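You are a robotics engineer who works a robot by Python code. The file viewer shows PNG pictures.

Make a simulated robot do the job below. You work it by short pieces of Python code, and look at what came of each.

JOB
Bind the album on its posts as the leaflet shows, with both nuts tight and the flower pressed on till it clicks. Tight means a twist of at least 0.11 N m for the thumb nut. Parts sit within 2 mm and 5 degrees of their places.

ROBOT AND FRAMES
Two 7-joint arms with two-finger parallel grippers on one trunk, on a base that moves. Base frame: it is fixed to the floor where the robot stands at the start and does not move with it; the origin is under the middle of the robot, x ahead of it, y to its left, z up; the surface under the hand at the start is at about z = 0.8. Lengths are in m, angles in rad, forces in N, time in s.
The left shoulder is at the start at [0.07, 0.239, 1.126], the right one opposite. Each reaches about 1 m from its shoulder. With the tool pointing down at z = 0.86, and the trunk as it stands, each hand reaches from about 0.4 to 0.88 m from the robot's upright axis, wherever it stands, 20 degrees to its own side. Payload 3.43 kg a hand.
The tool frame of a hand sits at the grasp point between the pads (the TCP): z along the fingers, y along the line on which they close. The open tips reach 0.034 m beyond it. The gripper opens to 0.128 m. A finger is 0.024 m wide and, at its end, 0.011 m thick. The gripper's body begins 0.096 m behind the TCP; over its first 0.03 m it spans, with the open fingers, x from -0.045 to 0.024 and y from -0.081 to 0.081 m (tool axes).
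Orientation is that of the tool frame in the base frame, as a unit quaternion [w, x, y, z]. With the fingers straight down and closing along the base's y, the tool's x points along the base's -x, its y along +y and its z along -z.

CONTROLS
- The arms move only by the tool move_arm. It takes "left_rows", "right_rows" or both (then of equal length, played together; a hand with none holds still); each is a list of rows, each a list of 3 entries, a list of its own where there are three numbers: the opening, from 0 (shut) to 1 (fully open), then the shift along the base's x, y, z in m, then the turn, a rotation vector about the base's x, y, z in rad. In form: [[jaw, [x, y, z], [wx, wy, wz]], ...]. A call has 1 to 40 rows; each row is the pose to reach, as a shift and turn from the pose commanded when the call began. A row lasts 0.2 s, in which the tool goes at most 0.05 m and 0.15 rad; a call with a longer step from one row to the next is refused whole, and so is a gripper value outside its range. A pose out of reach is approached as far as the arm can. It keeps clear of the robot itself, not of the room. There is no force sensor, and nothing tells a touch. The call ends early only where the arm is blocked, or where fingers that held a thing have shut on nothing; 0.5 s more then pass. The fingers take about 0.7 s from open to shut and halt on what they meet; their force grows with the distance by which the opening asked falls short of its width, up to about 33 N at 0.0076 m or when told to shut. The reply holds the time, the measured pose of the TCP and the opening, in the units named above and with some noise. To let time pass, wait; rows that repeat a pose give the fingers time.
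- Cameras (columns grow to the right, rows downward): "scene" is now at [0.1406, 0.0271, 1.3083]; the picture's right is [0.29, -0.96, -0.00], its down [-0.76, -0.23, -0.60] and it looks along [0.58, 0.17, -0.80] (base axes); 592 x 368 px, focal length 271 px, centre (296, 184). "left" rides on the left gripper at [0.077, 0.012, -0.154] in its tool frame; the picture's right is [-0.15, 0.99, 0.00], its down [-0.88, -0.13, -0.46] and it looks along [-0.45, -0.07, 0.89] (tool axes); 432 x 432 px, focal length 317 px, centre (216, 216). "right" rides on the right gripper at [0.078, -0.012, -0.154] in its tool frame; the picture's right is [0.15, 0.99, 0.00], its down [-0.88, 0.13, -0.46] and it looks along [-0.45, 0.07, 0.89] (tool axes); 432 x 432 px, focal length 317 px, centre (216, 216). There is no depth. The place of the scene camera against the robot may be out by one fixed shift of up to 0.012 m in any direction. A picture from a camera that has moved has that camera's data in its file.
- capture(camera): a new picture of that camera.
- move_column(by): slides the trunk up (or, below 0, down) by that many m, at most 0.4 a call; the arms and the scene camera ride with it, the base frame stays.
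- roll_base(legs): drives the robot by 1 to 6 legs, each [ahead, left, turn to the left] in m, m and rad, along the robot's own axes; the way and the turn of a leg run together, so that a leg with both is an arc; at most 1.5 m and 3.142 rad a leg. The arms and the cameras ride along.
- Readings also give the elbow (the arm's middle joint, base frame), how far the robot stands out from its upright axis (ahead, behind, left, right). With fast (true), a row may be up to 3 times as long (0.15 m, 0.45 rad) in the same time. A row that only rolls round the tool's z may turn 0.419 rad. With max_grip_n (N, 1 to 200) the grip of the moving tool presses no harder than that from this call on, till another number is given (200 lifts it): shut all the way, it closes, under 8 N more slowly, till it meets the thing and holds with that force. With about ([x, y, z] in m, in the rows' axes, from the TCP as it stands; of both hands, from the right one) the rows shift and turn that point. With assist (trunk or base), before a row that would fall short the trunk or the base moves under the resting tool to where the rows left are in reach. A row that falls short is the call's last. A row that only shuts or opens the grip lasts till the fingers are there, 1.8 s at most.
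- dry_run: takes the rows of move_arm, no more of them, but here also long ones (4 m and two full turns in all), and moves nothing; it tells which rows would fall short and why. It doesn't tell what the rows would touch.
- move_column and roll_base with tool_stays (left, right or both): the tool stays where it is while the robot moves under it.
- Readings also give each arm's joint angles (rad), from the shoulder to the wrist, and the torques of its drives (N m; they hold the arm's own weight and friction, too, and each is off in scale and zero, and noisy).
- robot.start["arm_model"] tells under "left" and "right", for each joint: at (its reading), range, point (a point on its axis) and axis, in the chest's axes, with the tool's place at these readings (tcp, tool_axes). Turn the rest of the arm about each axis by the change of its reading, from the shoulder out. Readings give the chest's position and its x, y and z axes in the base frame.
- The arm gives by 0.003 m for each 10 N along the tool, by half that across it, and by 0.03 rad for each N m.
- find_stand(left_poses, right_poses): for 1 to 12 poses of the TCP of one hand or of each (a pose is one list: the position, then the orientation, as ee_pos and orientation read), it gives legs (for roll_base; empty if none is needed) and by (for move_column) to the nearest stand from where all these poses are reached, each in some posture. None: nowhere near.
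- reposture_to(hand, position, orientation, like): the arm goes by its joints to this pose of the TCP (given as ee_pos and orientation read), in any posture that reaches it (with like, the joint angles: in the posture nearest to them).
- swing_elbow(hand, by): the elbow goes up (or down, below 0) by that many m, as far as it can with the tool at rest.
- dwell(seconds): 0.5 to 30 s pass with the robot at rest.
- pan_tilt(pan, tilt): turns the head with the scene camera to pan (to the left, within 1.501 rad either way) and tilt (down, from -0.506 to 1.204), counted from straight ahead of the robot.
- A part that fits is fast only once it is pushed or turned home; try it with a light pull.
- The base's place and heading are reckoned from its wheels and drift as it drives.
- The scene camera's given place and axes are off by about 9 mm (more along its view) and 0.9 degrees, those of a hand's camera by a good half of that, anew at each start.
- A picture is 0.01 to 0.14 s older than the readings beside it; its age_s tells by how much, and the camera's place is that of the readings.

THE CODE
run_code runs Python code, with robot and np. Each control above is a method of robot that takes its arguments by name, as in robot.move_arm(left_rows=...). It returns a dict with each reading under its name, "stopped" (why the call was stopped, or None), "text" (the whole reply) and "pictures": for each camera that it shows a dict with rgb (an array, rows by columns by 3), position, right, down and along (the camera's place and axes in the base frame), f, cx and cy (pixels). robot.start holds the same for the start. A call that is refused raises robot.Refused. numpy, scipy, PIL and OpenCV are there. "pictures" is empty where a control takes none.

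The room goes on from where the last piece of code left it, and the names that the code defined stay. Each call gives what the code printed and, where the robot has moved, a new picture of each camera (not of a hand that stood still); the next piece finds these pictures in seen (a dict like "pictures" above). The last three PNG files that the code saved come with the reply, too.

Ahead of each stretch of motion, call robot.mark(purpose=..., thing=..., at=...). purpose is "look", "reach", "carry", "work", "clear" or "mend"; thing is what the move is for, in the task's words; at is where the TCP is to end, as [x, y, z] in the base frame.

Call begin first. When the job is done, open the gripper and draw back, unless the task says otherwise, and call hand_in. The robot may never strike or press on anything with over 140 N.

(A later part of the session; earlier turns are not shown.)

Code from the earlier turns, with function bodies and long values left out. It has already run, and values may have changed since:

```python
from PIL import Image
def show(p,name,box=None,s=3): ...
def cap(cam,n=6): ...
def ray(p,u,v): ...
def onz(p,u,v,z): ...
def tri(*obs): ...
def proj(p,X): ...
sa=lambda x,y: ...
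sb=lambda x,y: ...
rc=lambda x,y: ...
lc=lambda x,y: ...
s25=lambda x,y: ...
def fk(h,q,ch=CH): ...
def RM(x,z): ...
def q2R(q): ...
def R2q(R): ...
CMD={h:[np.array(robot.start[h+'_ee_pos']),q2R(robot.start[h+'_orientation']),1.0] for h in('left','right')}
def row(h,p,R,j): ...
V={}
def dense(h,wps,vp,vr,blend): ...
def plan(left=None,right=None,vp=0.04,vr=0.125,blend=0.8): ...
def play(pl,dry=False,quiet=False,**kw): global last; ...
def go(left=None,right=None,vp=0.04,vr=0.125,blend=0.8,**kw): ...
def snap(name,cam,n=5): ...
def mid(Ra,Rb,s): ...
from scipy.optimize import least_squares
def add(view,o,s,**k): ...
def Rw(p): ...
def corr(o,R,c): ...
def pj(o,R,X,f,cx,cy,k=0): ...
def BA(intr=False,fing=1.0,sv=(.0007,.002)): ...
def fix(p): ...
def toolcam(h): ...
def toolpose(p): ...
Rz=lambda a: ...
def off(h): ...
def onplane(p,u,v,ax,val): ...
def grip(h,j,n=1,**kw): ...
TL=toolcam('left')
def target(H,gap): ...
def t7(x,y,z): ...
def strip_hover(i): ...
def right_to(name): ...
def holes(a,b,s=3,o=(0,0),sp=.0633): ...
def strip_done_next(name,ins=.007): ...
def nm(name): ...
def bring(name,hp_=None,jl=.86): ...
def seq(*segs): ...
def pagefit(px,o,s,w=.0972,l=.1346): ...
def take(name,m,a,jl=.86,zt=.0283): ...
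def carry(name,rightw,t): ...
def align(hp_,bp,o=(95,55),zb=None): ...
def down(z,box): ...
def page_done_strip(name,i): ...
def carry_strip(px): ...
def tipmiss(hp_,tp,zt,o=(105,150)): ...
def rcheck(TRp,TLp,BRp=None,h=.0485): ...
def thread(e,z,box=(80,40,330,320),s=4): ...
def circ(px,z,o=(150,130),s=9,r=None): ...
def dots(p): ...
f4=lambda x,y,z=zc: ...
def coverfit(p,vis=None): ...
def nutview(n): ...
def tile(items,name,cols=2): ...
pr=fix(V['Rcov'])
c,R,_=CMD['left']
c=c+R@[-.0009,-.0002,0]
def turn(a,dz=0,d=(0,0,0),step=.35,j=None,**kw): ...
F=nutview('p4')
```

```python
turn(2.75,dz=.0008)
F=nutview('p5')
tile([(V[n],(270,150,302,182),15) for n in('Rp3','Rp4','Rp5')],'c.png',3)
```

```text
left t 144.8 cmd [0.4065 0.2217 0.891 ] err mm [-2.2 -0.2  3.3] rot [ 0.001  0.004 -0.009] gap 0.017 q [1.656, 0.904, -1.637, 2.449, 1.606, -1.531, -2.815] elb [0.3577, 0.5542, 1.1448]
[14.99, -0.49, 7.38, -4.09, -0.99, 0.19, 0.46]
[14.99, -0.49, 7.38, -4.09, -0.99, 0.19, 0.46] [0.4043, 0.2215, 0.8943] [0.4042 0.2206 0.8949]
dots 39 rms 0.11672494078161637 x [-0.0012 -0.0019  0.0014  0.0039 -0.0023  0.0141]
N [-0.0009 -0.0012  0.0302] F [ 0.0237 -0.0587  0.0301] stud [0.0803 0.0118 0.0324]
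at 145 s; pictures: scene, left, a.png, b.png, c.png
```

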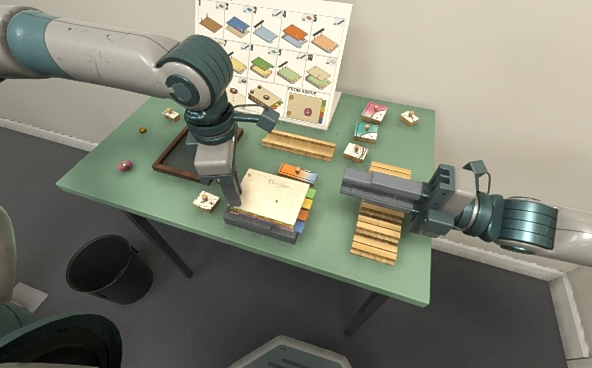

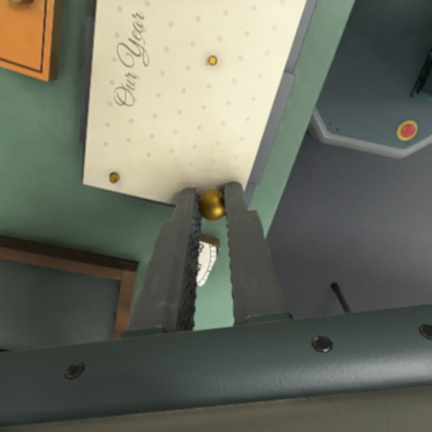

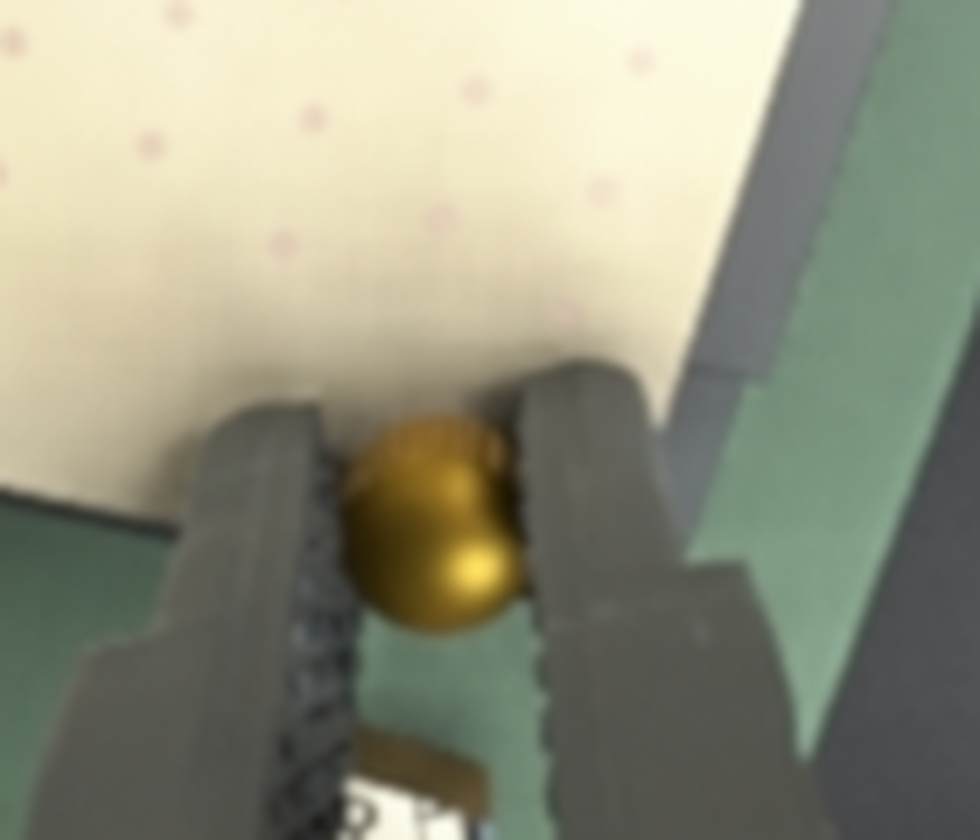

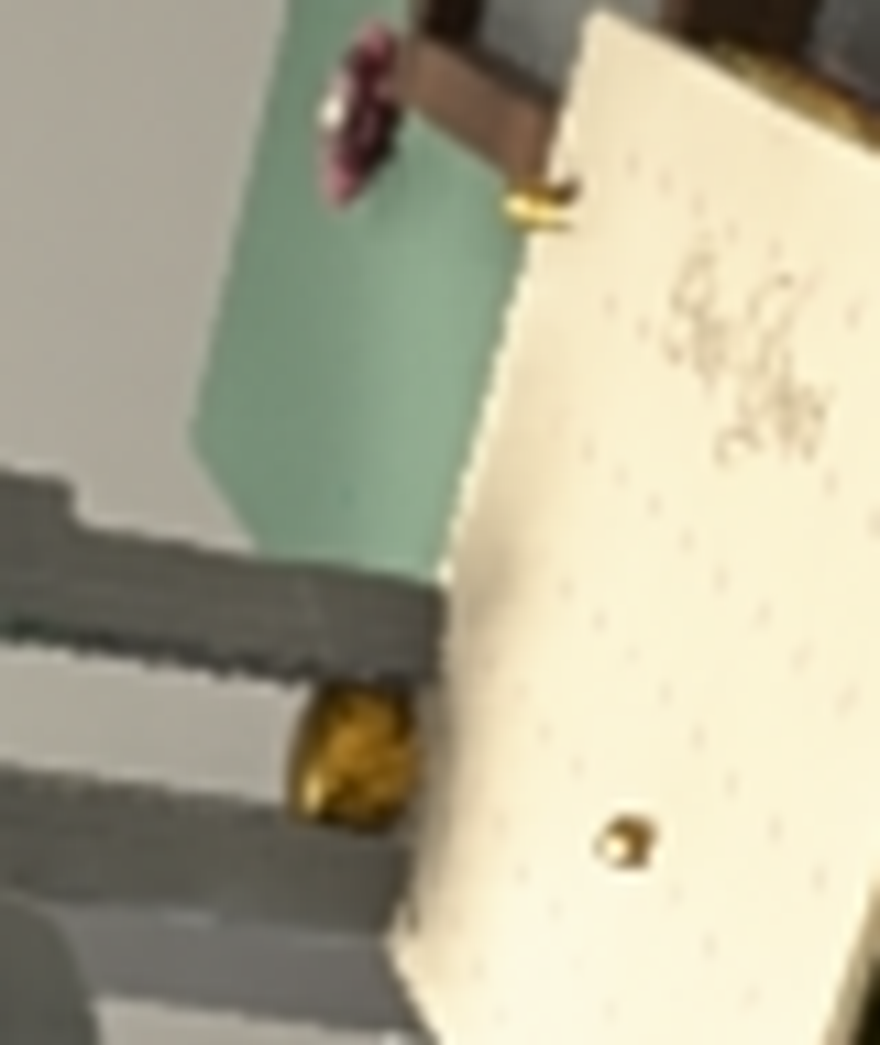

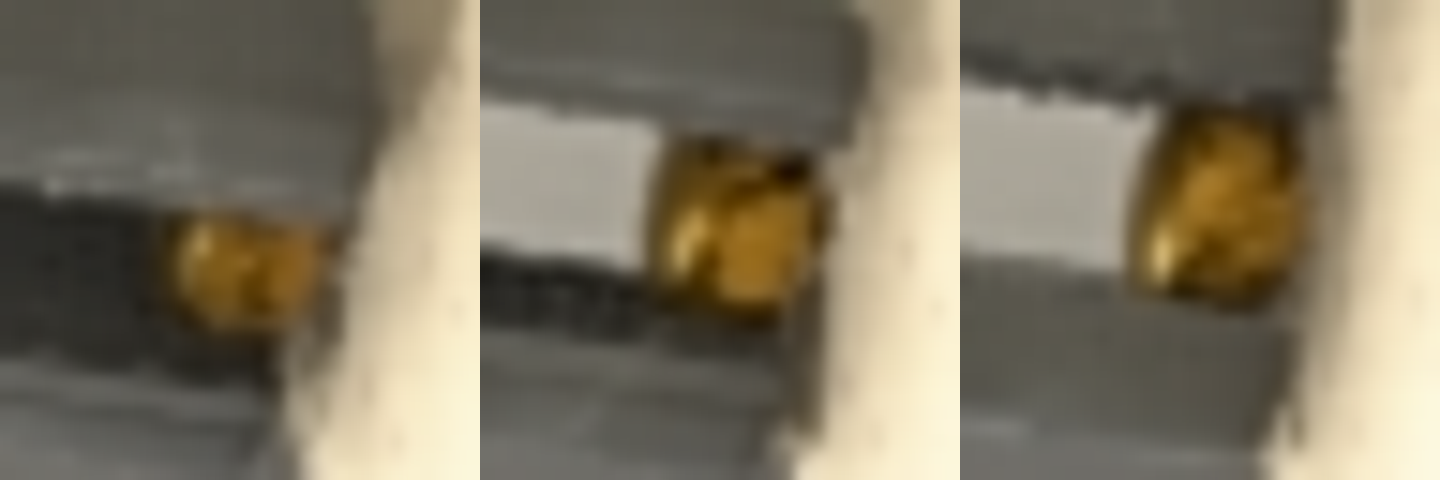

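```python
def rewind(a=5.5,up=.001,N=10,d=(0,0,0)):
    grip('left',.22)
    turn(-a,dz=-up,d=d,step=.41)
    return grip('left',0,max_grip_n=N)
rewind()
F=nutview('p6')
turn(2.75,dz=.0007)
F=nutview('p7')
tile([(V[n],(270,150,322,182),12) for n in('Rp4','Rp5','Rp6','Rp7')],'c.png',2)
```

```text
left t 145.5 cmd [0.4065 0.2217 0.891 ] err mm [-1.3 -2.2  1.9] rot [-0.001  0.003 -0.001] gap 0.0281 q [1.655, 0.902, -1.639, 2.447, 1.606, -1.529, -2.81] elb [0.3577, 0.5542, 1.1448]
left t 148.9 cmd [0.4065 0.2217 0.892 ] err mm [-1.6 -0.8  2.8] rot [-0.005  0.004  0.001] gap 0.0281 q [1.709, 0.904, -1.703, 2.45, 1.606, -1.485, 2.688] elb [0.3592, 0.5543, 1.1579]
[15.17, -1.3, 6.69, -2.71, -0.18, 0.24, 0.37]
left t 150.1 cmd [0.4065 0.2217 0.892 ] err mm [-2.  -0.5  2.7] rot [-0.002  0.003 -0.001] gap 0.0177 q [1.709, 0.904, -1.703, 2.449, 1.607, -1.485, 2.688] elb [0.3592, 0.5543, 1.1579]
[15.08, -1.28, 7.72, -3.29, -0.59, 0.2, 0.42] [0.4045, 0.2212, 0.8947] [0.4046 0.2209 0.8947]
dots 50 rms 0.12391638901951221 x [-0.0019 -0.0012  0.0016  0.0107 -0.001   0.0113]
N [-0.0008 -0.0007  0.0299] F [-0.0236 -0.0589  0.0303] stud [ 0.0661 -0.0486  0.0328]
left t 152.3 cmd [0.4065 0.2217 0.8913] err mm [-1.8 -1.5  2.5] rot [ 0.     0.006 -0.007] gap 0.0177 q [1.693, 0.901, -1.669, 2.449, 1.62, -1.511, -0.066] elb [0.3584, 0.5517, 1.1494]
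[16.11, -0.01, 7.52, -2.88, -0.72, -0.58, 0.45]
[16.11, -0.01, 7.52, -2.88, -0.72, -0.58, 0.45] [0.4047, 0.2202, 0.8938] [0.4042 0.2204 0.8939]
dots 12 rms 0.04717887574943167 x [ 0.001   0.0007  0.0022  0.0007 -0.0011  0.016 ]
N [0.0005 0.0002 0.03  ] F [-0.0003  0.0627  0.0297] stud [-0.0795  0.0192  0.0322]
at 152 s; pictures: scene, left, a.png, b.png, c.png
```

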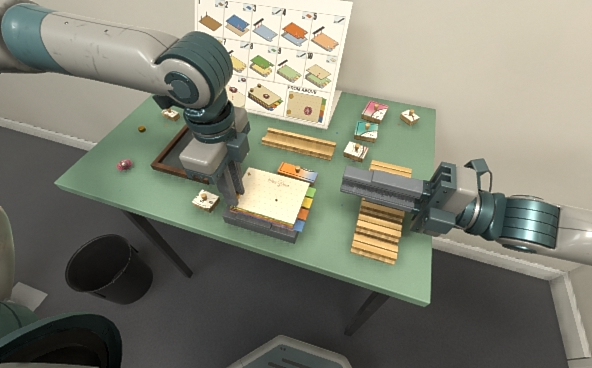

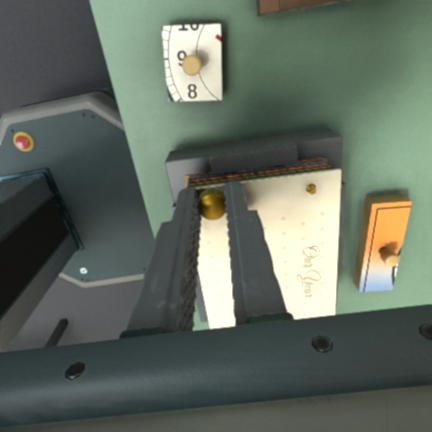

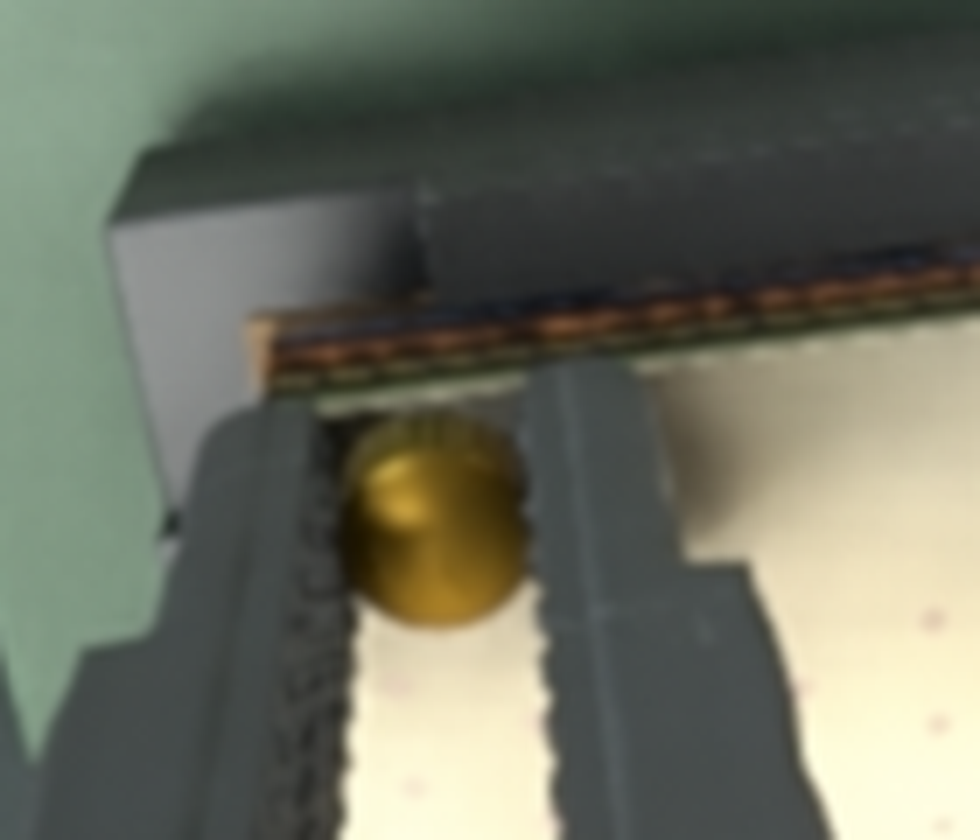

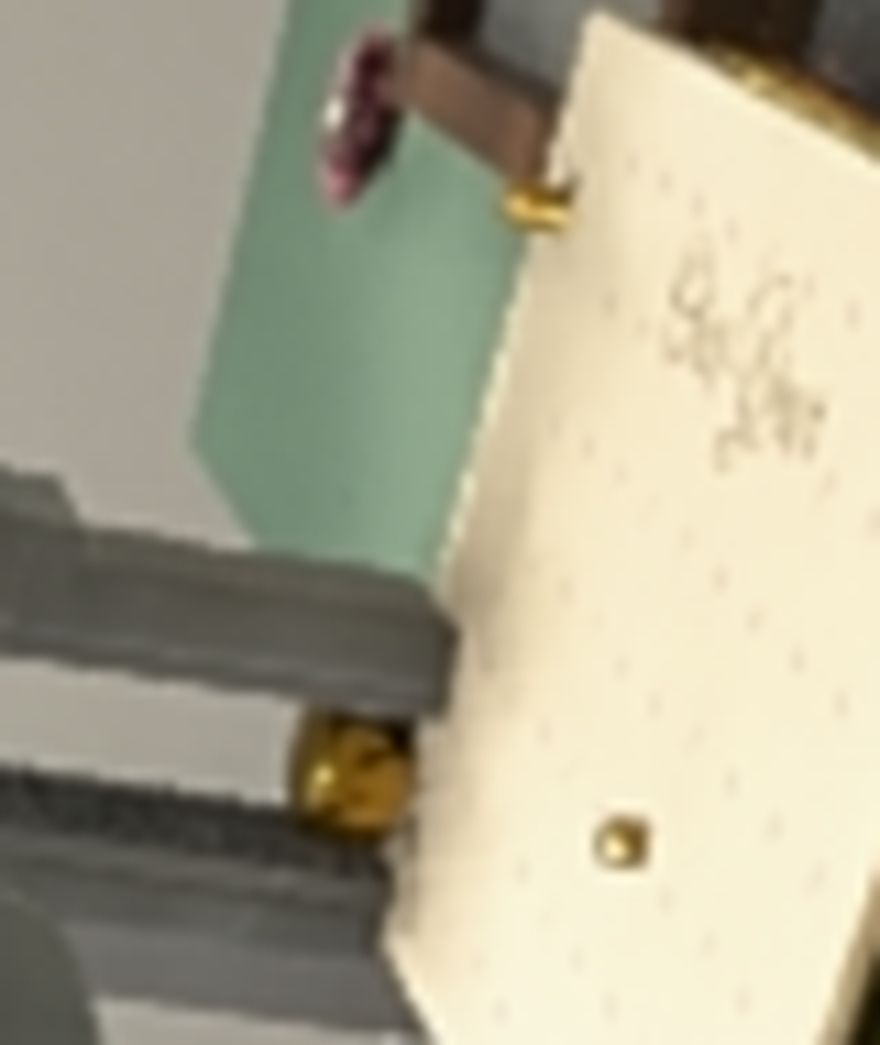

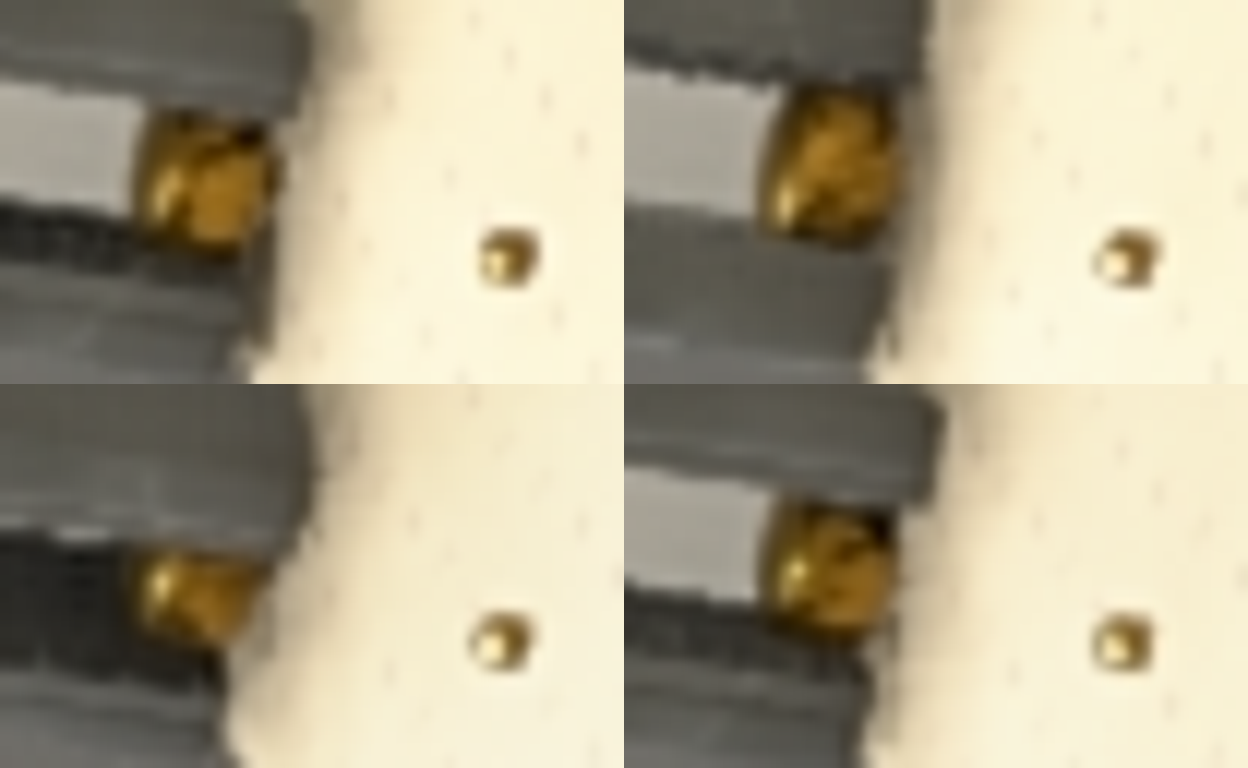

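```python
r=turn(1.4,dz=.0001)
if r['left_joint torques'][6]>.36: r=turn(1.35,dz=.0001)
F=nutview('p8')
tile([(V[n],(265,95,375,240),6) for n in('Rp5','Rp8')],'c.png',2)
```

```text
left t 153.7 cmd [0.4065 0.2217 0.8912] err mm [-2.1  0.1  1.2] rot [0.004 0.004 0.001] gap 0.0173 q [1.672, 0.901, -1.662, 2.45, 1.6, -1.518, -1.454] elb [0.359, 0.5561, 1.1495]
[15.06, -0.82, 7.2, -2.77, -0.72, 0.34, 0.46]
left t 155.1 cmd [0.4065 0.2217 0.8911] err mm [-3.1 -3.1  1.1] rot [-0.003 -0.001 -0.006] gap 0.0172 q [1.663, 0.902, -1.649, 2.452, 1.6, -1.52, -2.808] elb [0.3605, 0.5547, 1.146]
[15.91, 0.74, 6.7, -2.82, -0.11, -0.43, 0.38]
[15.91, 0.74, 6.7, -2.82, -0.11, -0.43, 0.38] [0.4034, 0.2186, 0.8922] [0.4045 0.2193 0.8929]
dots 40 rms 0.10802221442589267 x [-0.0009 -0.0018  0.0026  0.0032 -0.0096  0.0149]
N [-0.0021 -0.0012  0.0293] F [ 0.0226 -0.0587  0.0295] stud [0.0791 0.0119 0.0314]
at 155 s; pictures: scene, left, a.png, b.png, c.png
```

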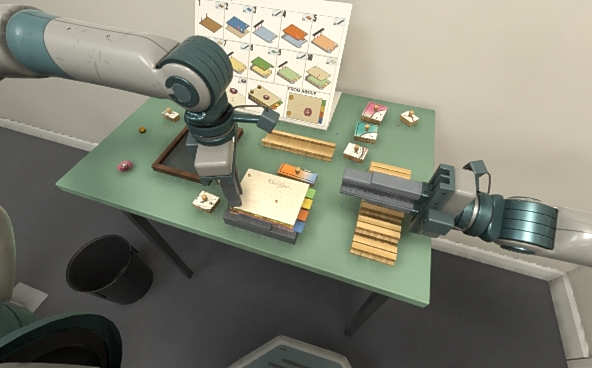

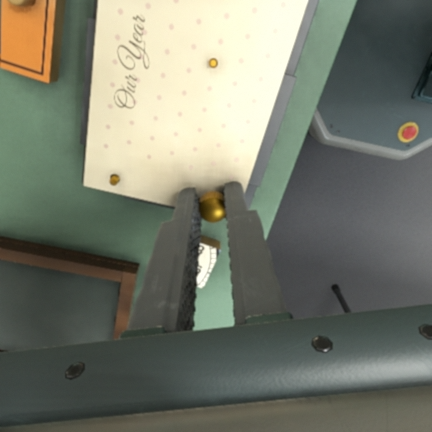

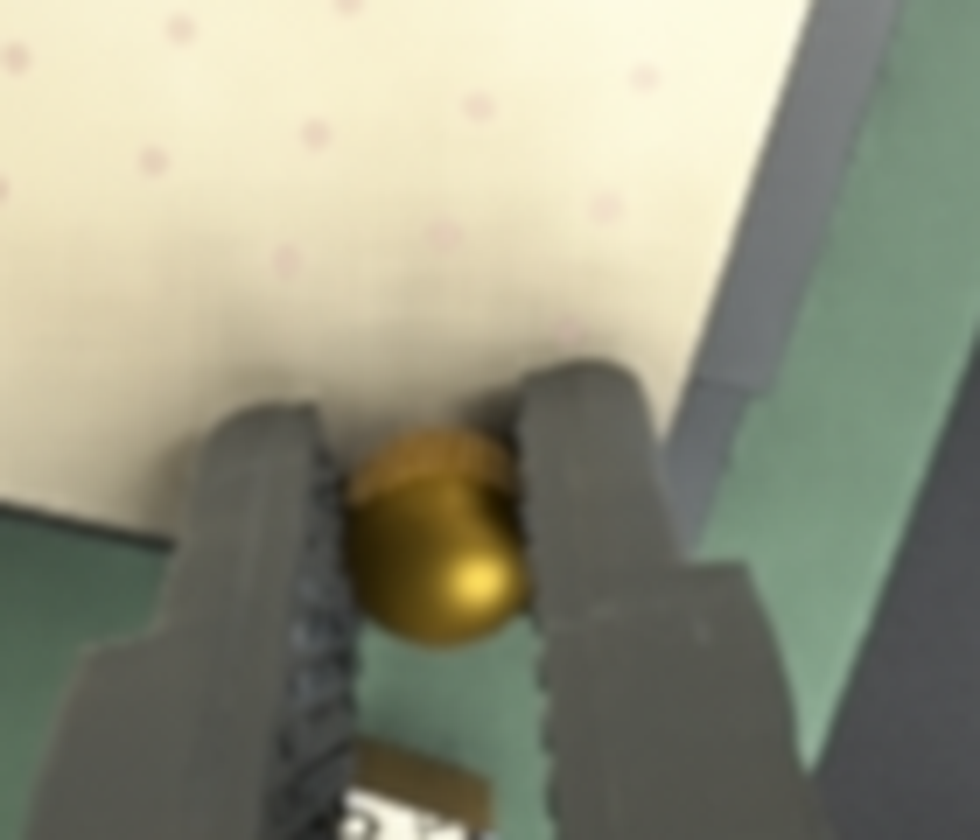

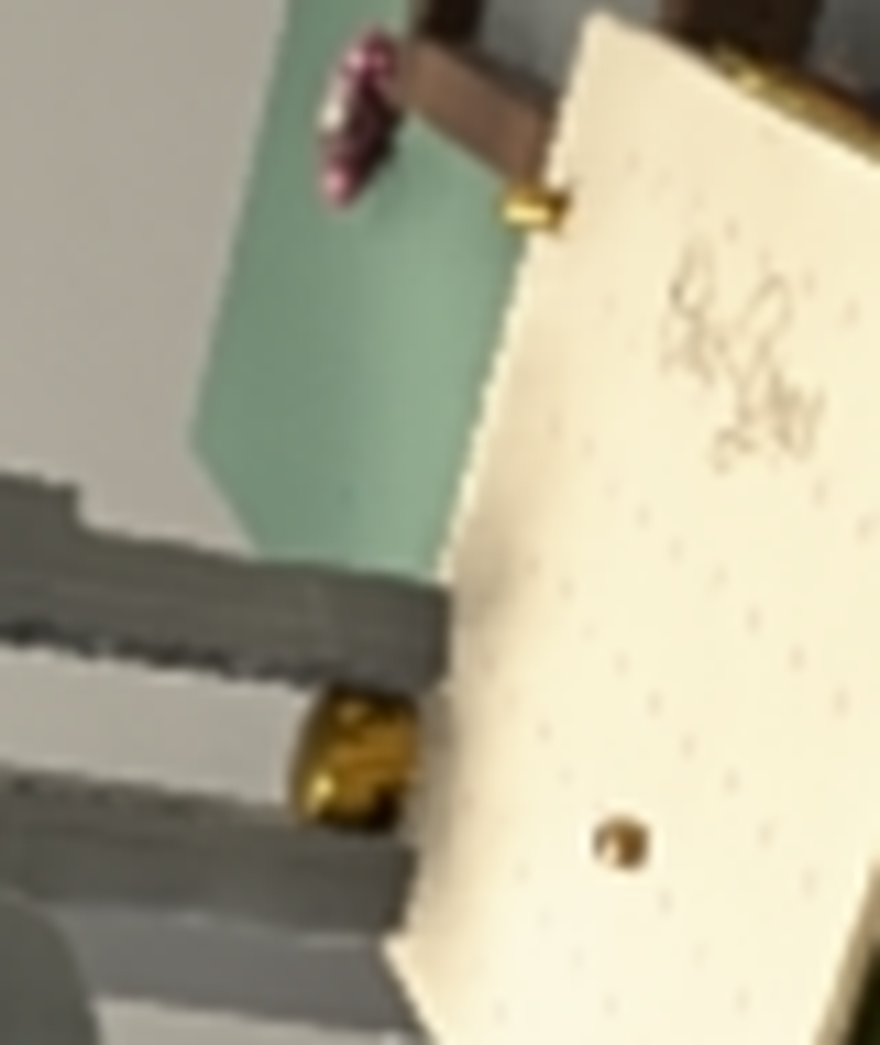

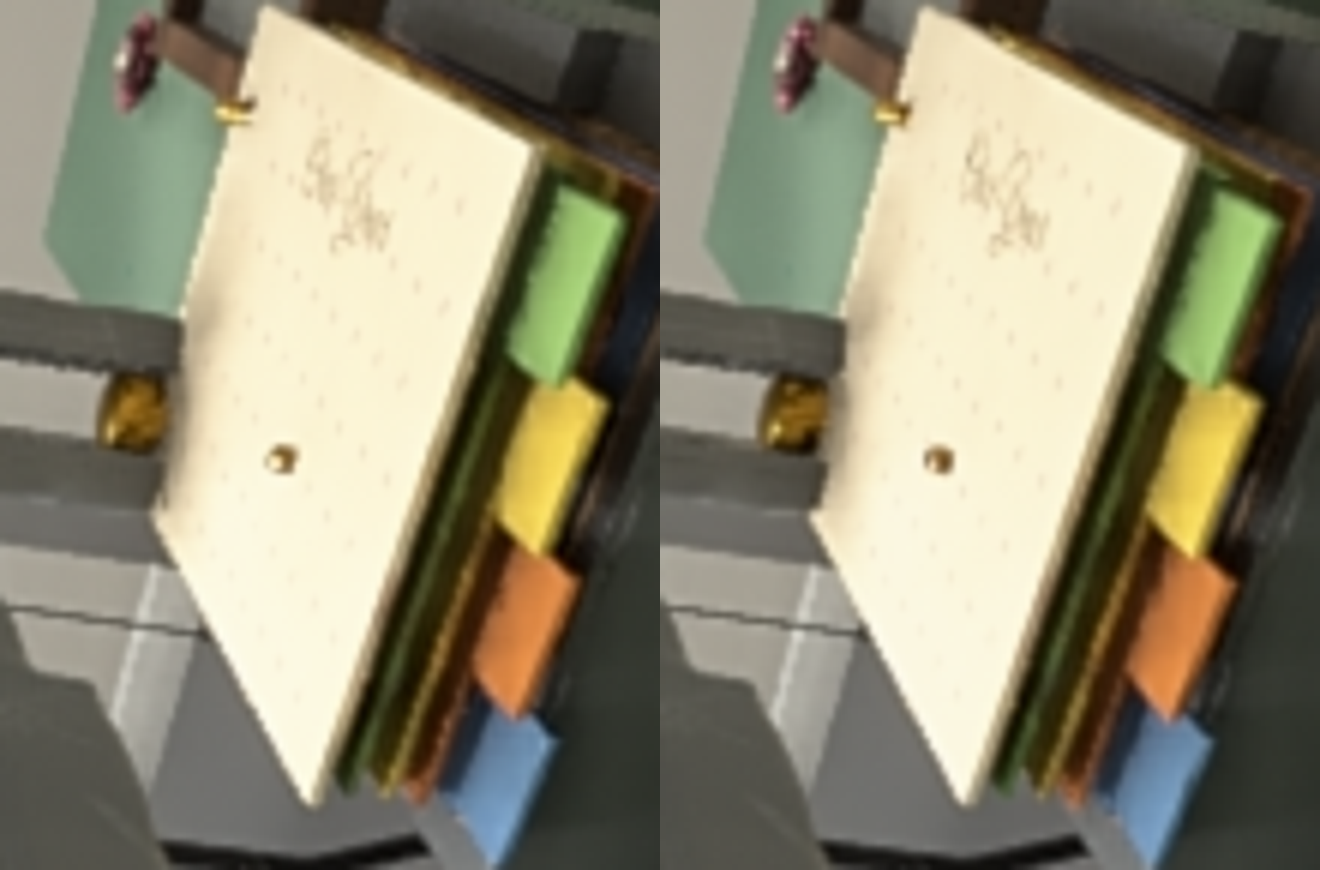

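```python
def tq(n=4):
    T=[robot.dwell(seconds=.5)['left_joint torques'] for i in range(n)];print([t[6] for t in T],np.mean(T,0));return np.mean(T,0)[6]
def nutz(name,vb,vt,r=.0093):
    F=coverfit(V[name]);c=F['hN']
    out=[]
    for v,s in((vb,1),(vt,-1)):
        def f(z):
            a=np.linspace(0,6.283,200);uv=proj(TL,np.stack([c[0]+r*np.cos(a),c[1]+r*np.sin(a),a*0+z[0]],1))
            return (uv[:,1].min() if s>0 else uv[:,1].max())-v
        out.append(c[2]-least_squares(f,[.03],x_scale=.001).x[0])
    print(name,'bottom,top above cover mm',np.round(np.array(out)*1e3,2),'cover z',c[2])
def edges(name):
    g=V[name]['rgb'][:,210:215].mean(1);d=np.linalg.norm(np.diff(np.log(g+10),axis=0),axis=1)
    def pk(a,b):
        i=a+d[a:b].argmax();w=d[i-1:i+2];return i+1+.5*(w[0]-w[2])/(w[0]-2*w[1]+w[2])
    return pk(184,193),pk(216,226)
for n in('Lp1','Lp3','Lp4','Lp5','Lp6','Lp7','Lp8'):
    e=edges(n);print(e);nutz(n,*e)
tq()
```

```text
(np.float64(192.7118564168379), np.float64(217.44224631558762))
dots 51 rms 0.09882818166912098 x [-0.0004 -0.0001  0.0025  0.0071 -0.0021  0.0008]
Lp1 bottom,top above cover mm [23.16 19.94] cover z 0.04869446079341927
(np.float64(189.53707372145837), np.float64(220.7921602933929))
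dots 50 rms 0.13994549886751215 x [-0.0015 -0.001   0.002   0.0073 -0.0026  0.0106]
Lp3 bottom,top above cover mm [ 5.43 12.4 ] cover z 0.03784659342529204
(np.float64(191.76180305515834), np.float64(219.99878020503692))
dots 15 rms 0.05638408819208515 x [ 0.0007  0.001   0.0032 -0.0018 -0.0023  0.0162]
Lp4 bottom,top above cover mm [ 8.17 10.58] cover z 0.037874316374479536
(np.float64(189.65506053032314), np.float64(220.16505706565752))
dots 39 rms 0.11672494078161637 x [-0.0012 -0.0019  0.0014  0.0039 -0.0023  0.0141]
Lp5 bottom,top above cover mm [ 4.75 10.59] cover z 0.03668494252982231
(np.float64(189.13999180075655), np.float64(219.32229566201937))
dots 50 rms 0.12391638901951221 x [-0.0019 -0.0012  0.0016  0.0107 -0.001   0.0113]
Lp6 bottom,top above cover mm [4.51 9.83] cover z 0.03636935532147652
(np.float64(184.0450880062467), np.float64(219.41167968010464))
dots 12 rms 0.04717887574943167 x [ 0.001   0.0007  0.0022  0.0007 -0.0011  0.016 ]
Lp7 bottom,top above cover mm [-5.82  8.89] cover z 0.03649843563514795
(np.float64(191.5114195422683), np.float64(222.00116785586056))
dots 40 rms 0.10802221442589267 x [-0.0009 -0.0018  0.0026  0.0032 -0.0096  0.0149]
Lp8 bottom,top above cover mm [4.03 9.97] cover z 0.035833834330128954
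[0.47, 0.42, 0.46, 0.47] [15.26    0.335   6.7    -2.49   -0.1425 -0.56    0.455 ]
at 157 s; pictures: scene
```

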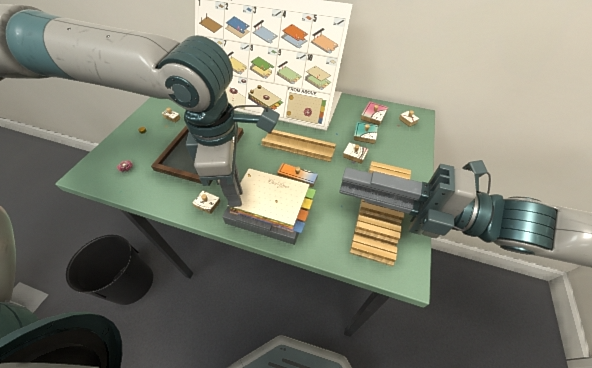

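```python
def stroke(name,dz=.0008,parts=2):
    for i in range(parts):
        r=turn(5.5/parts,dz=dz/parts)
        if r['left_joint torques'][6]<.36: print('torque rose');break
    F=nutview(name);e=edges('L'+name);nutz('L'+name,*e)
rewind(up=.001,N=12,d=(-.0003,0,0))
stroke('p9')
tile([(V[n],(270,150,322,182),12) for n in('Rcov','Rp5','Rp8','Rp9')],'c.png',2)
```

```text
left t 158.1 cmd [0.4065 0.2217 0.8911] err mm [-1.5 -0.9  1.5] rot [-0.003 -0.001 -0.006] gap 0.0282 q [1.663, 0.906, -1.651, 2.45, 1.6, -1.52, -2.815] elb [0.3569, 0.558, 1.1457]
left t 161.4 cmd [0.4062 0.2217 0.8921] err mm [-1.4 -1.4  2.6] rot [ 0.001  0.003 -0.001] gap 0.0282 q [1.709, 0.901, -1.702, 2.45, 1.609, -1.492, 2.691] elb [0.3574, 0.5549, 1.1582]
[15.77, -1.09, 7.17, -2.43, 0.06, 0.07, 0.5]
left t 163.1 cmd [0.4062 0.2217 0.8921] err mm [-1.8 -1.9  2.2] rot [ 0.002  0.004 -0.001] gap 0.0174 q [1.709, 0.897, -1.702, 2.452, 1.607, -1.492, 2.695] elb [0.3607, 0.5542, 1.1558]
left t 165.3 cmd [0.4062 0.2217 0.8917] err mm [-1.4 -2.2  3. ] rot [ 0.002  0.007 -0.001] gap 0.0174 q [1.682, 0.902, -1.665, 2.45, 1.613, -1.515, -0.059] elb [0.3607, 0.5523, 1.1493]
[15.41, 0.52, 7.05, -2.45, -0.21, -0.53, 0.39]
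left t 167.5 cmd [0.4062 0.2217 0.8913] err mm [-2.3 -1.3  1.8] rot [ 0.     0.007 -0.006] gap 0.0174 q [1.655, 0.902, -1.651, 2.447, 1.597, -1.522, -2.813] elb [0.3607, 0.5525, 1.1452]
[16.31, -0.31, 7.08, -3.58, -0.8, -0.08, 0.47]
[16.31, -0.31, 7.08, -3.58, -0.8, -0.08, 0.47] [0.4039, 0.2204, 0.8931] [0.4063 0.2204 0.8933]
dots 39 rms 0.1143909636115833 x [-0.0005 -0.0037  0.0021  0.0032 -0.0026  0.0159]
N [-0.001  -0.0012  0.0293] F [ 0.0238 -0.0586  0.029 ] stud [0.0802 0.012  0.0314]
dots 39 rms 0.1143909636115833 x [-0.0005 -0.0037  0.0021  0.0032 -0.0026  0.0159]
Lp9 bottom,top above cover mm [3.26 9.26] cover z 0.035795744789529745
at 168 s; pictures: scene, a.png, b.png, c.png
```

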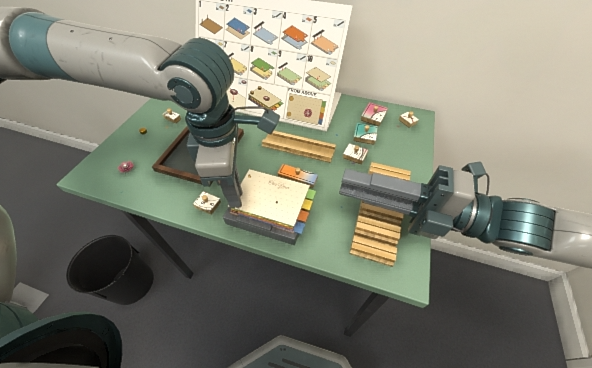

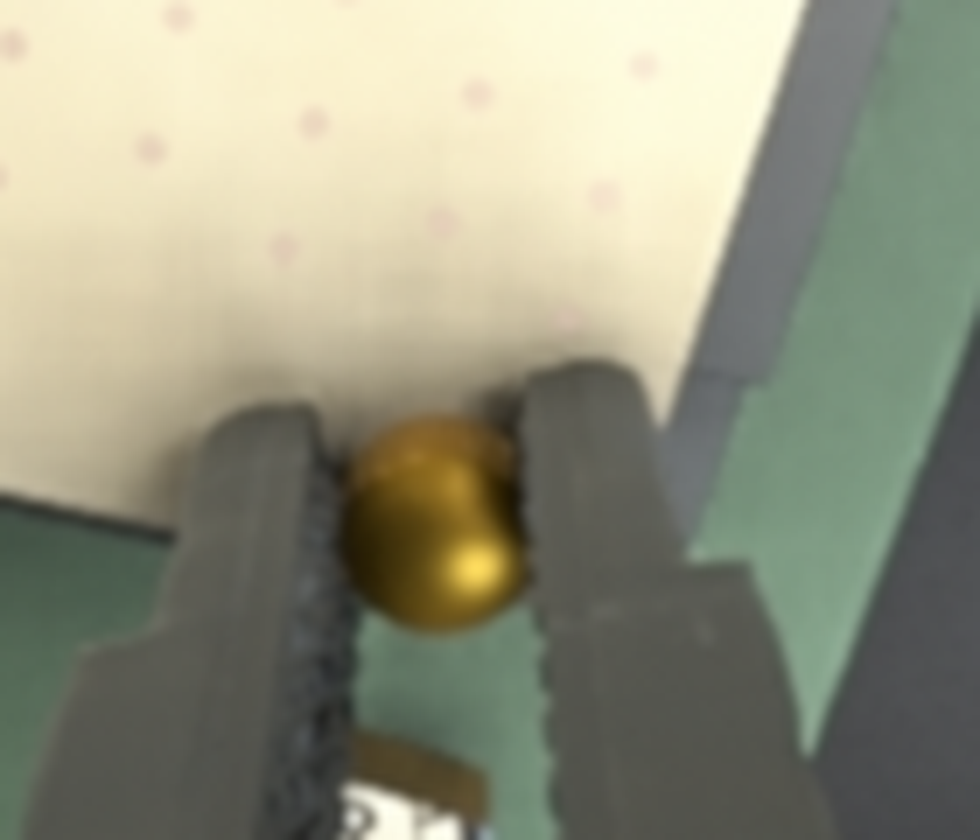

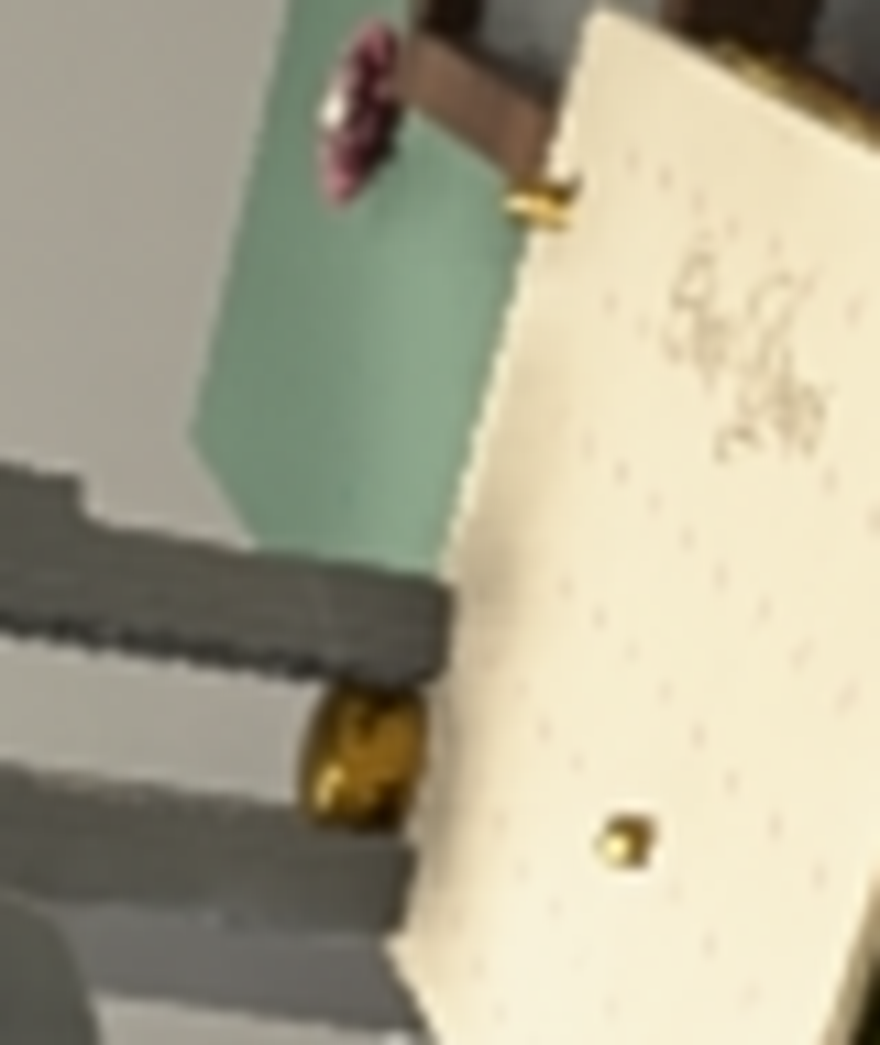

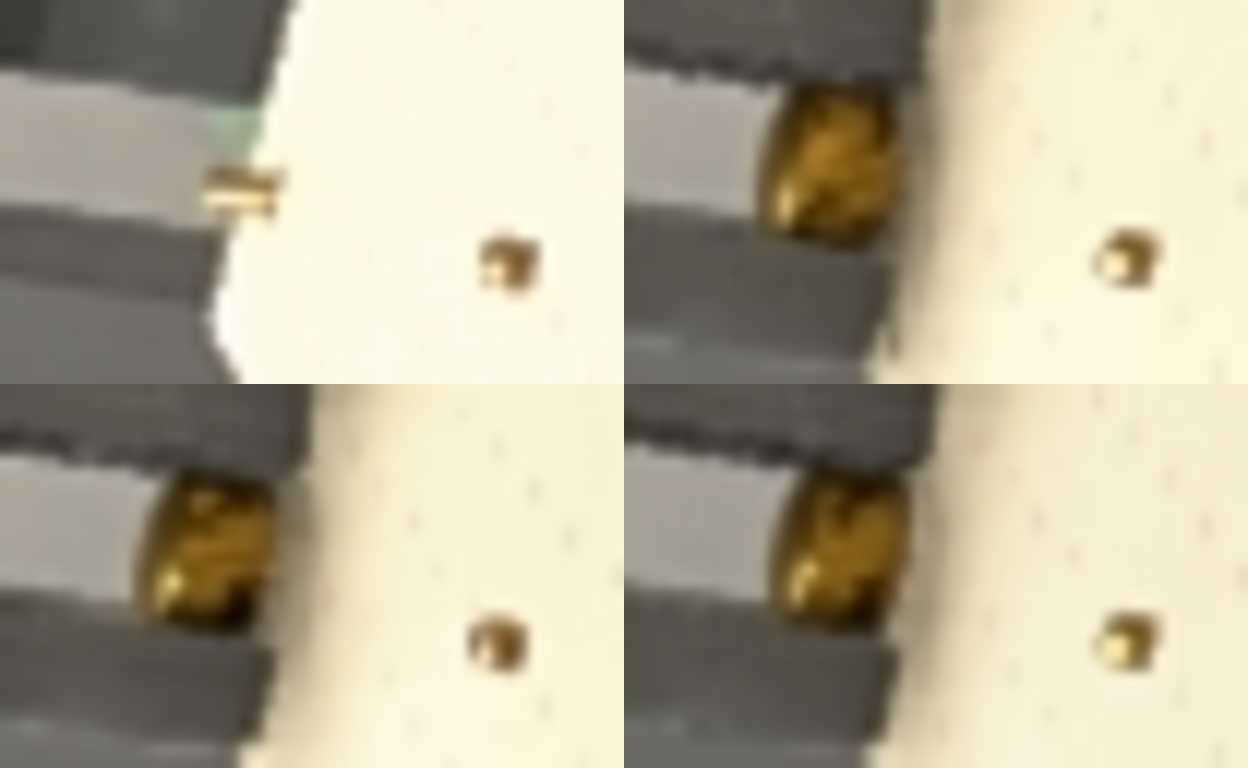

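```python
rewind(up=.0006,N=12)
stroke('p10',dz=.0007)
tile([(V[n],(270,150,322,182),12) for n in('Rp5','Rp8','Rp9','Rp10')],'b.png',2)
```

```text
left t 168.1 cmd [0.4062 0.2217 0.8913] err mm [-2.  -0.9  1.5] rot [0.004 0.002 0.001] gap 0.0284 q [1.656, 0.901, -1.651, 2.45, 1.592, -1.524, -2.801] elb [0.3608, 0.5529, 1.1461]
left t 171.5 cmd [0.4062 0.2217 0.8919] err mm [-1.2 -1.4  2.6] rot [-0.001  0.002 -0.001] gap 0.0284 q [1.703, 0.902, -1.696, 2.452, 1.604, -1.492, 2.691] elb [0.3602, 0.5548, 1.1575]
[15.84, -1.24, 7.71, -2.51, 0.01, 0.2, 0.57]
left t 172.9 cmd [0.4062 0.2217 0.8919] err mm [-1.4 -1.   3.1] rot [-0.002  0.003 -0.001] gap 0.0173 q [1.703, 0.904, -1.695, 2.45, 1.607, -1.492, 2.688] elb [0.3569, 0.5531, 1.1555]
left t 175.1 cmd [0.4062 0.2217 0.8916] err mm [-2.2 -2.1  1.9] rot [ 0.003  0.003 -0.01 ] gap 0.0173 q [1.681, 0.899, -1.674, 2.452, 1.599, -1.51, -0.059] elb [0.3625, 0.553, 1.1517]
[14.8, 0.44, 6.56, -3.67, -0.5, -0.53, 0.49]
left t 177.3 cmd [0.4062 0.2217 0.8912] err mm [-2.  -1.5  2.5] rot [ 0.001  0.002 -0.009] gap 0.0173 q [1.637, 0.904, -1.634, 2.452, 1.588, -1.534, -2.813] elb [0.3608, 0.5563, 1.1453]
[15.38, -0.41, 7.79, -3.5, -0.94, 0.34, 0.45]
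[15.38, -0.41, 7.79, -3.5, -0.94, 0.34, 0.45] [0.4042, 0.2202, 0.8937] [0.4044 0.2209 0.8946]
dots 38 rms 0.10845270696546065 x [-0.001  -0.0023  0.0014  0.0033 -0.0024  0.0131]
N [-0.0003 -0.0012  0.0298] F [ 0.0242 -0.0587  0.0298] stud [0.0809 0.0117 0.0318]
dots 38 rms 0.10845270696546065 x [-0.001  -0.0023  0.0014  0.0033 -0.0024  0.0131]
Lp10 bottom,top above cover mm [3.   8.52] cover z 0.036263400718317275
at 177 s; pictures: scene, a.png, b.png
```

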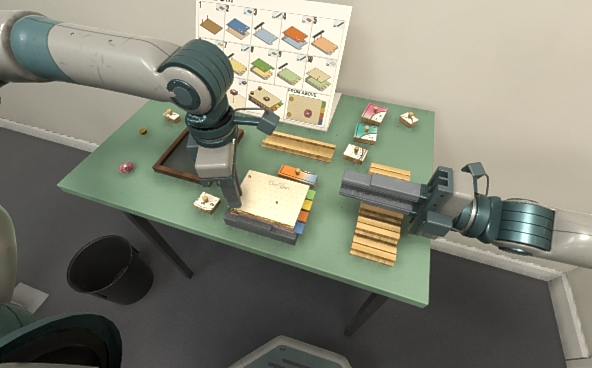

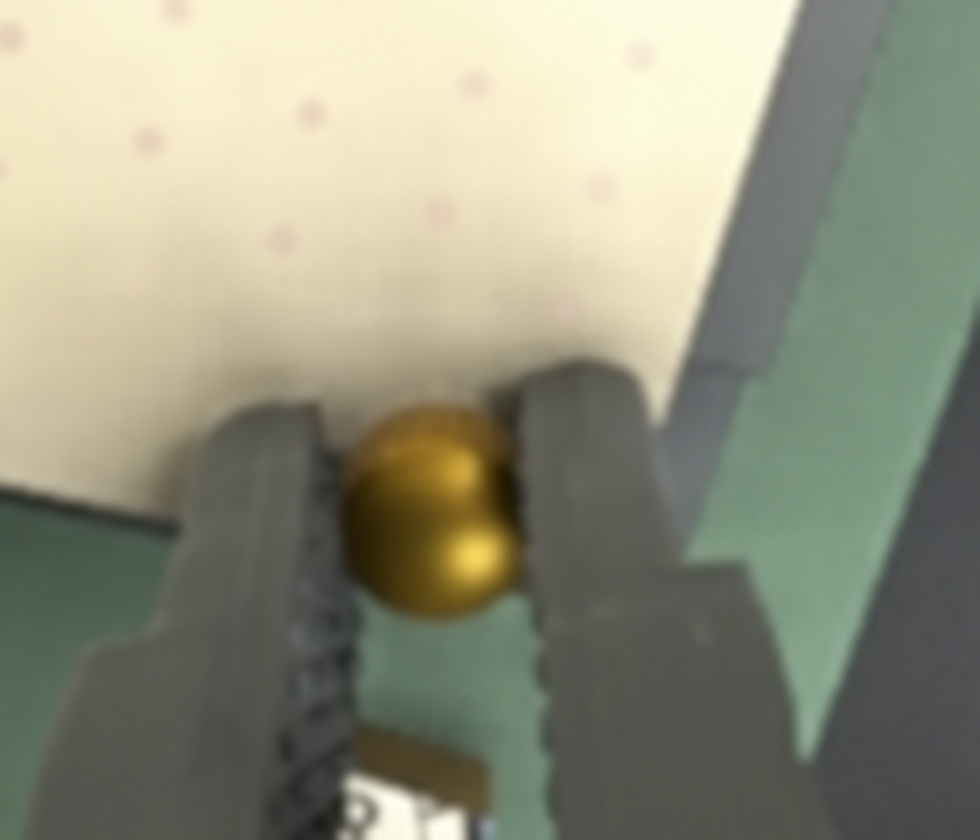

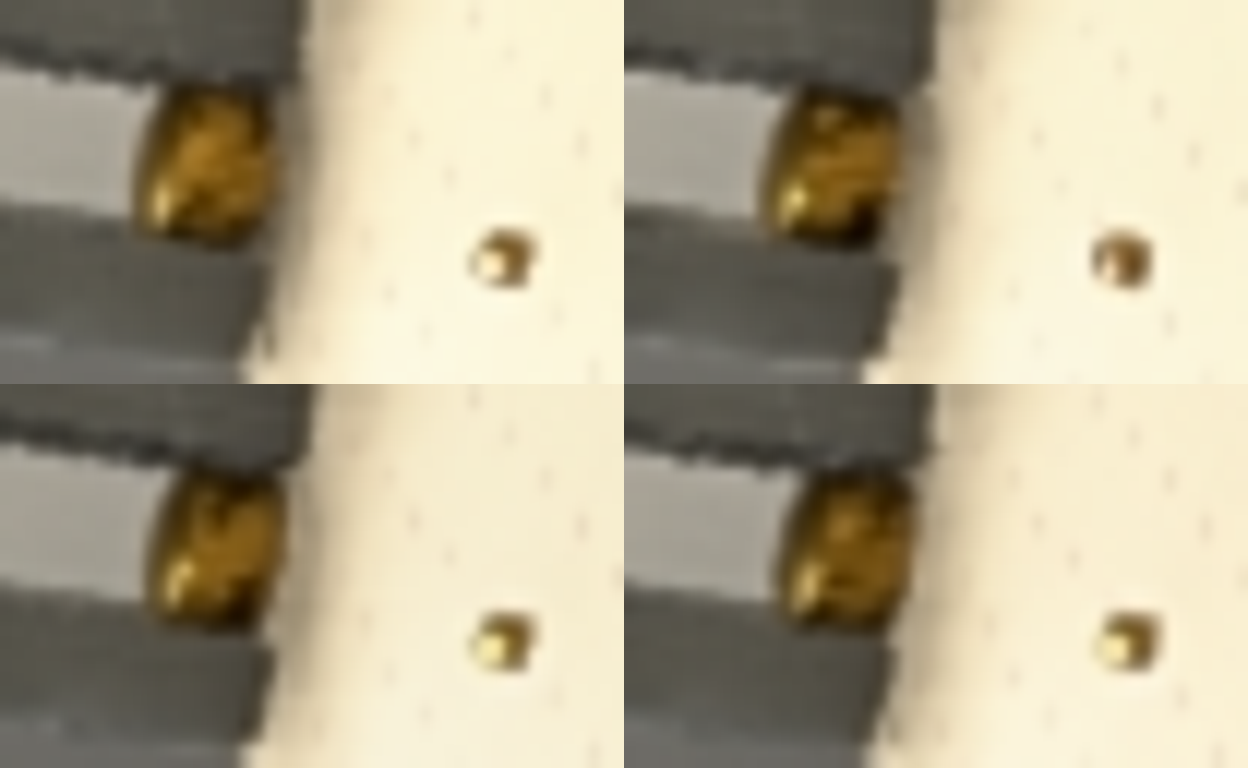

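```python
rewind(up=.0001,N=12)
stroke('p11',dz=.0005,parts=3)
tile([(V[n],(270,150,322,182),12) for n in('Rp8','Rp9','Rp10','Rp11')],'b.png',2)
```

```text
left t 177.9 cmd [0.4062 0.2217 0.8912] err mm [-1.2 -1.   1.9] rot [ 0.002  0.003 -0.002] gap 0.0281 q [1.637, 0.904, -1.634, 2.449, 1.588, -1.534, -2.81] elb [0.3608, 0.5563, 1.1453]
left t 181.3 cmd [0.4062 0.2217 0.8913] err mm [-3.3 -0.1  1.5] rot [0.004 0.005 0.001] gap 0.0281 q [1.665, 0.904, -1.649, 2.45, 1.604, -1.525, 2.695] elb [0.3615, 0.556, 1.1473]
[14.68, -0.57, 6.62, -2.5, -0.17, 0.17, 0.55]
left t 182.8 cmd [0.4062 0.2217 0.8913] err mm [-2.  -1.   2.8] rot [-0.002  0.003  0.003] gap 0.0174 q [1.663, 0.906, -1.648, 2.45, 1.606, -1.524, 2.691] elb [0.3579, 0.5536, 1.1477]
left t 184.6 cmd [0.4062 0.2217 0.8911] err mm [-2.5 -1.8  2.1] rot [ 0.004  0.001 -0.001] gap 0.0174 q [1.63, 0.901, -1.618, 2.452, 1.592, -1.545, 0.864] elb [0.3603, 0.5544, 1.1405]
[15.08, 0.31, 6.83, -2.12, 0.16, -0.46, 0.42]
left t 187.0 cmd [0.4062 0.2217 0.891 ] err mm [-2.1  0.5  2.8] rot [-0.002 -0.001  0.002] gap 0.0174 q [1.639, 0.908, -1.607, 2.452, 1.607, -1.546, -0.974] elb [0.3579, 0.5569, 1.1381]
[15.55, -0.92, 7.19, -2.53, 0.09, 0.33, 0.51]
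left t 188.9 cmd [0.4062 0.2217 0.8908] err mm [-2.8 -1.   2.1] rot [ 0.     0.    -0.002] gap 0.0174 q [1.609, 0.902, -1.585, 2.456, 1.595, -1.564, -2.8] elb [0.3623, 0.5545, 1.1313]
[15.71, -1.02, 7.38, -2.11, 0.06, 0.22, 0.45]
[15.71, -1.02, 7.38, -2.11, 0.06, 0.22, 0.45] [0.4034, 0.2207, 0.8929] [0.4042 0.2201 0.8931]
dots 39 rms 0.11001838249501328 x [-0.0012 -0.0018  0.0027  0.004  -0.0032 -0.0008]
N [-0.0009 -0.001   0.0296] F [ 0.0231 -0.0587  0.0298] stud [0.0804 0.0111 0.0317]
dots 39 rms 0.11001838249501328 x [-0.0012 -0.0018  0.0027  0.004  -0.0032 -0.0008]
Lp11 bottom,top above cover mm [2.58 8.29] cover z 0.036112852084636035
at 189 s; pictures: scene, a.png, b.png
```

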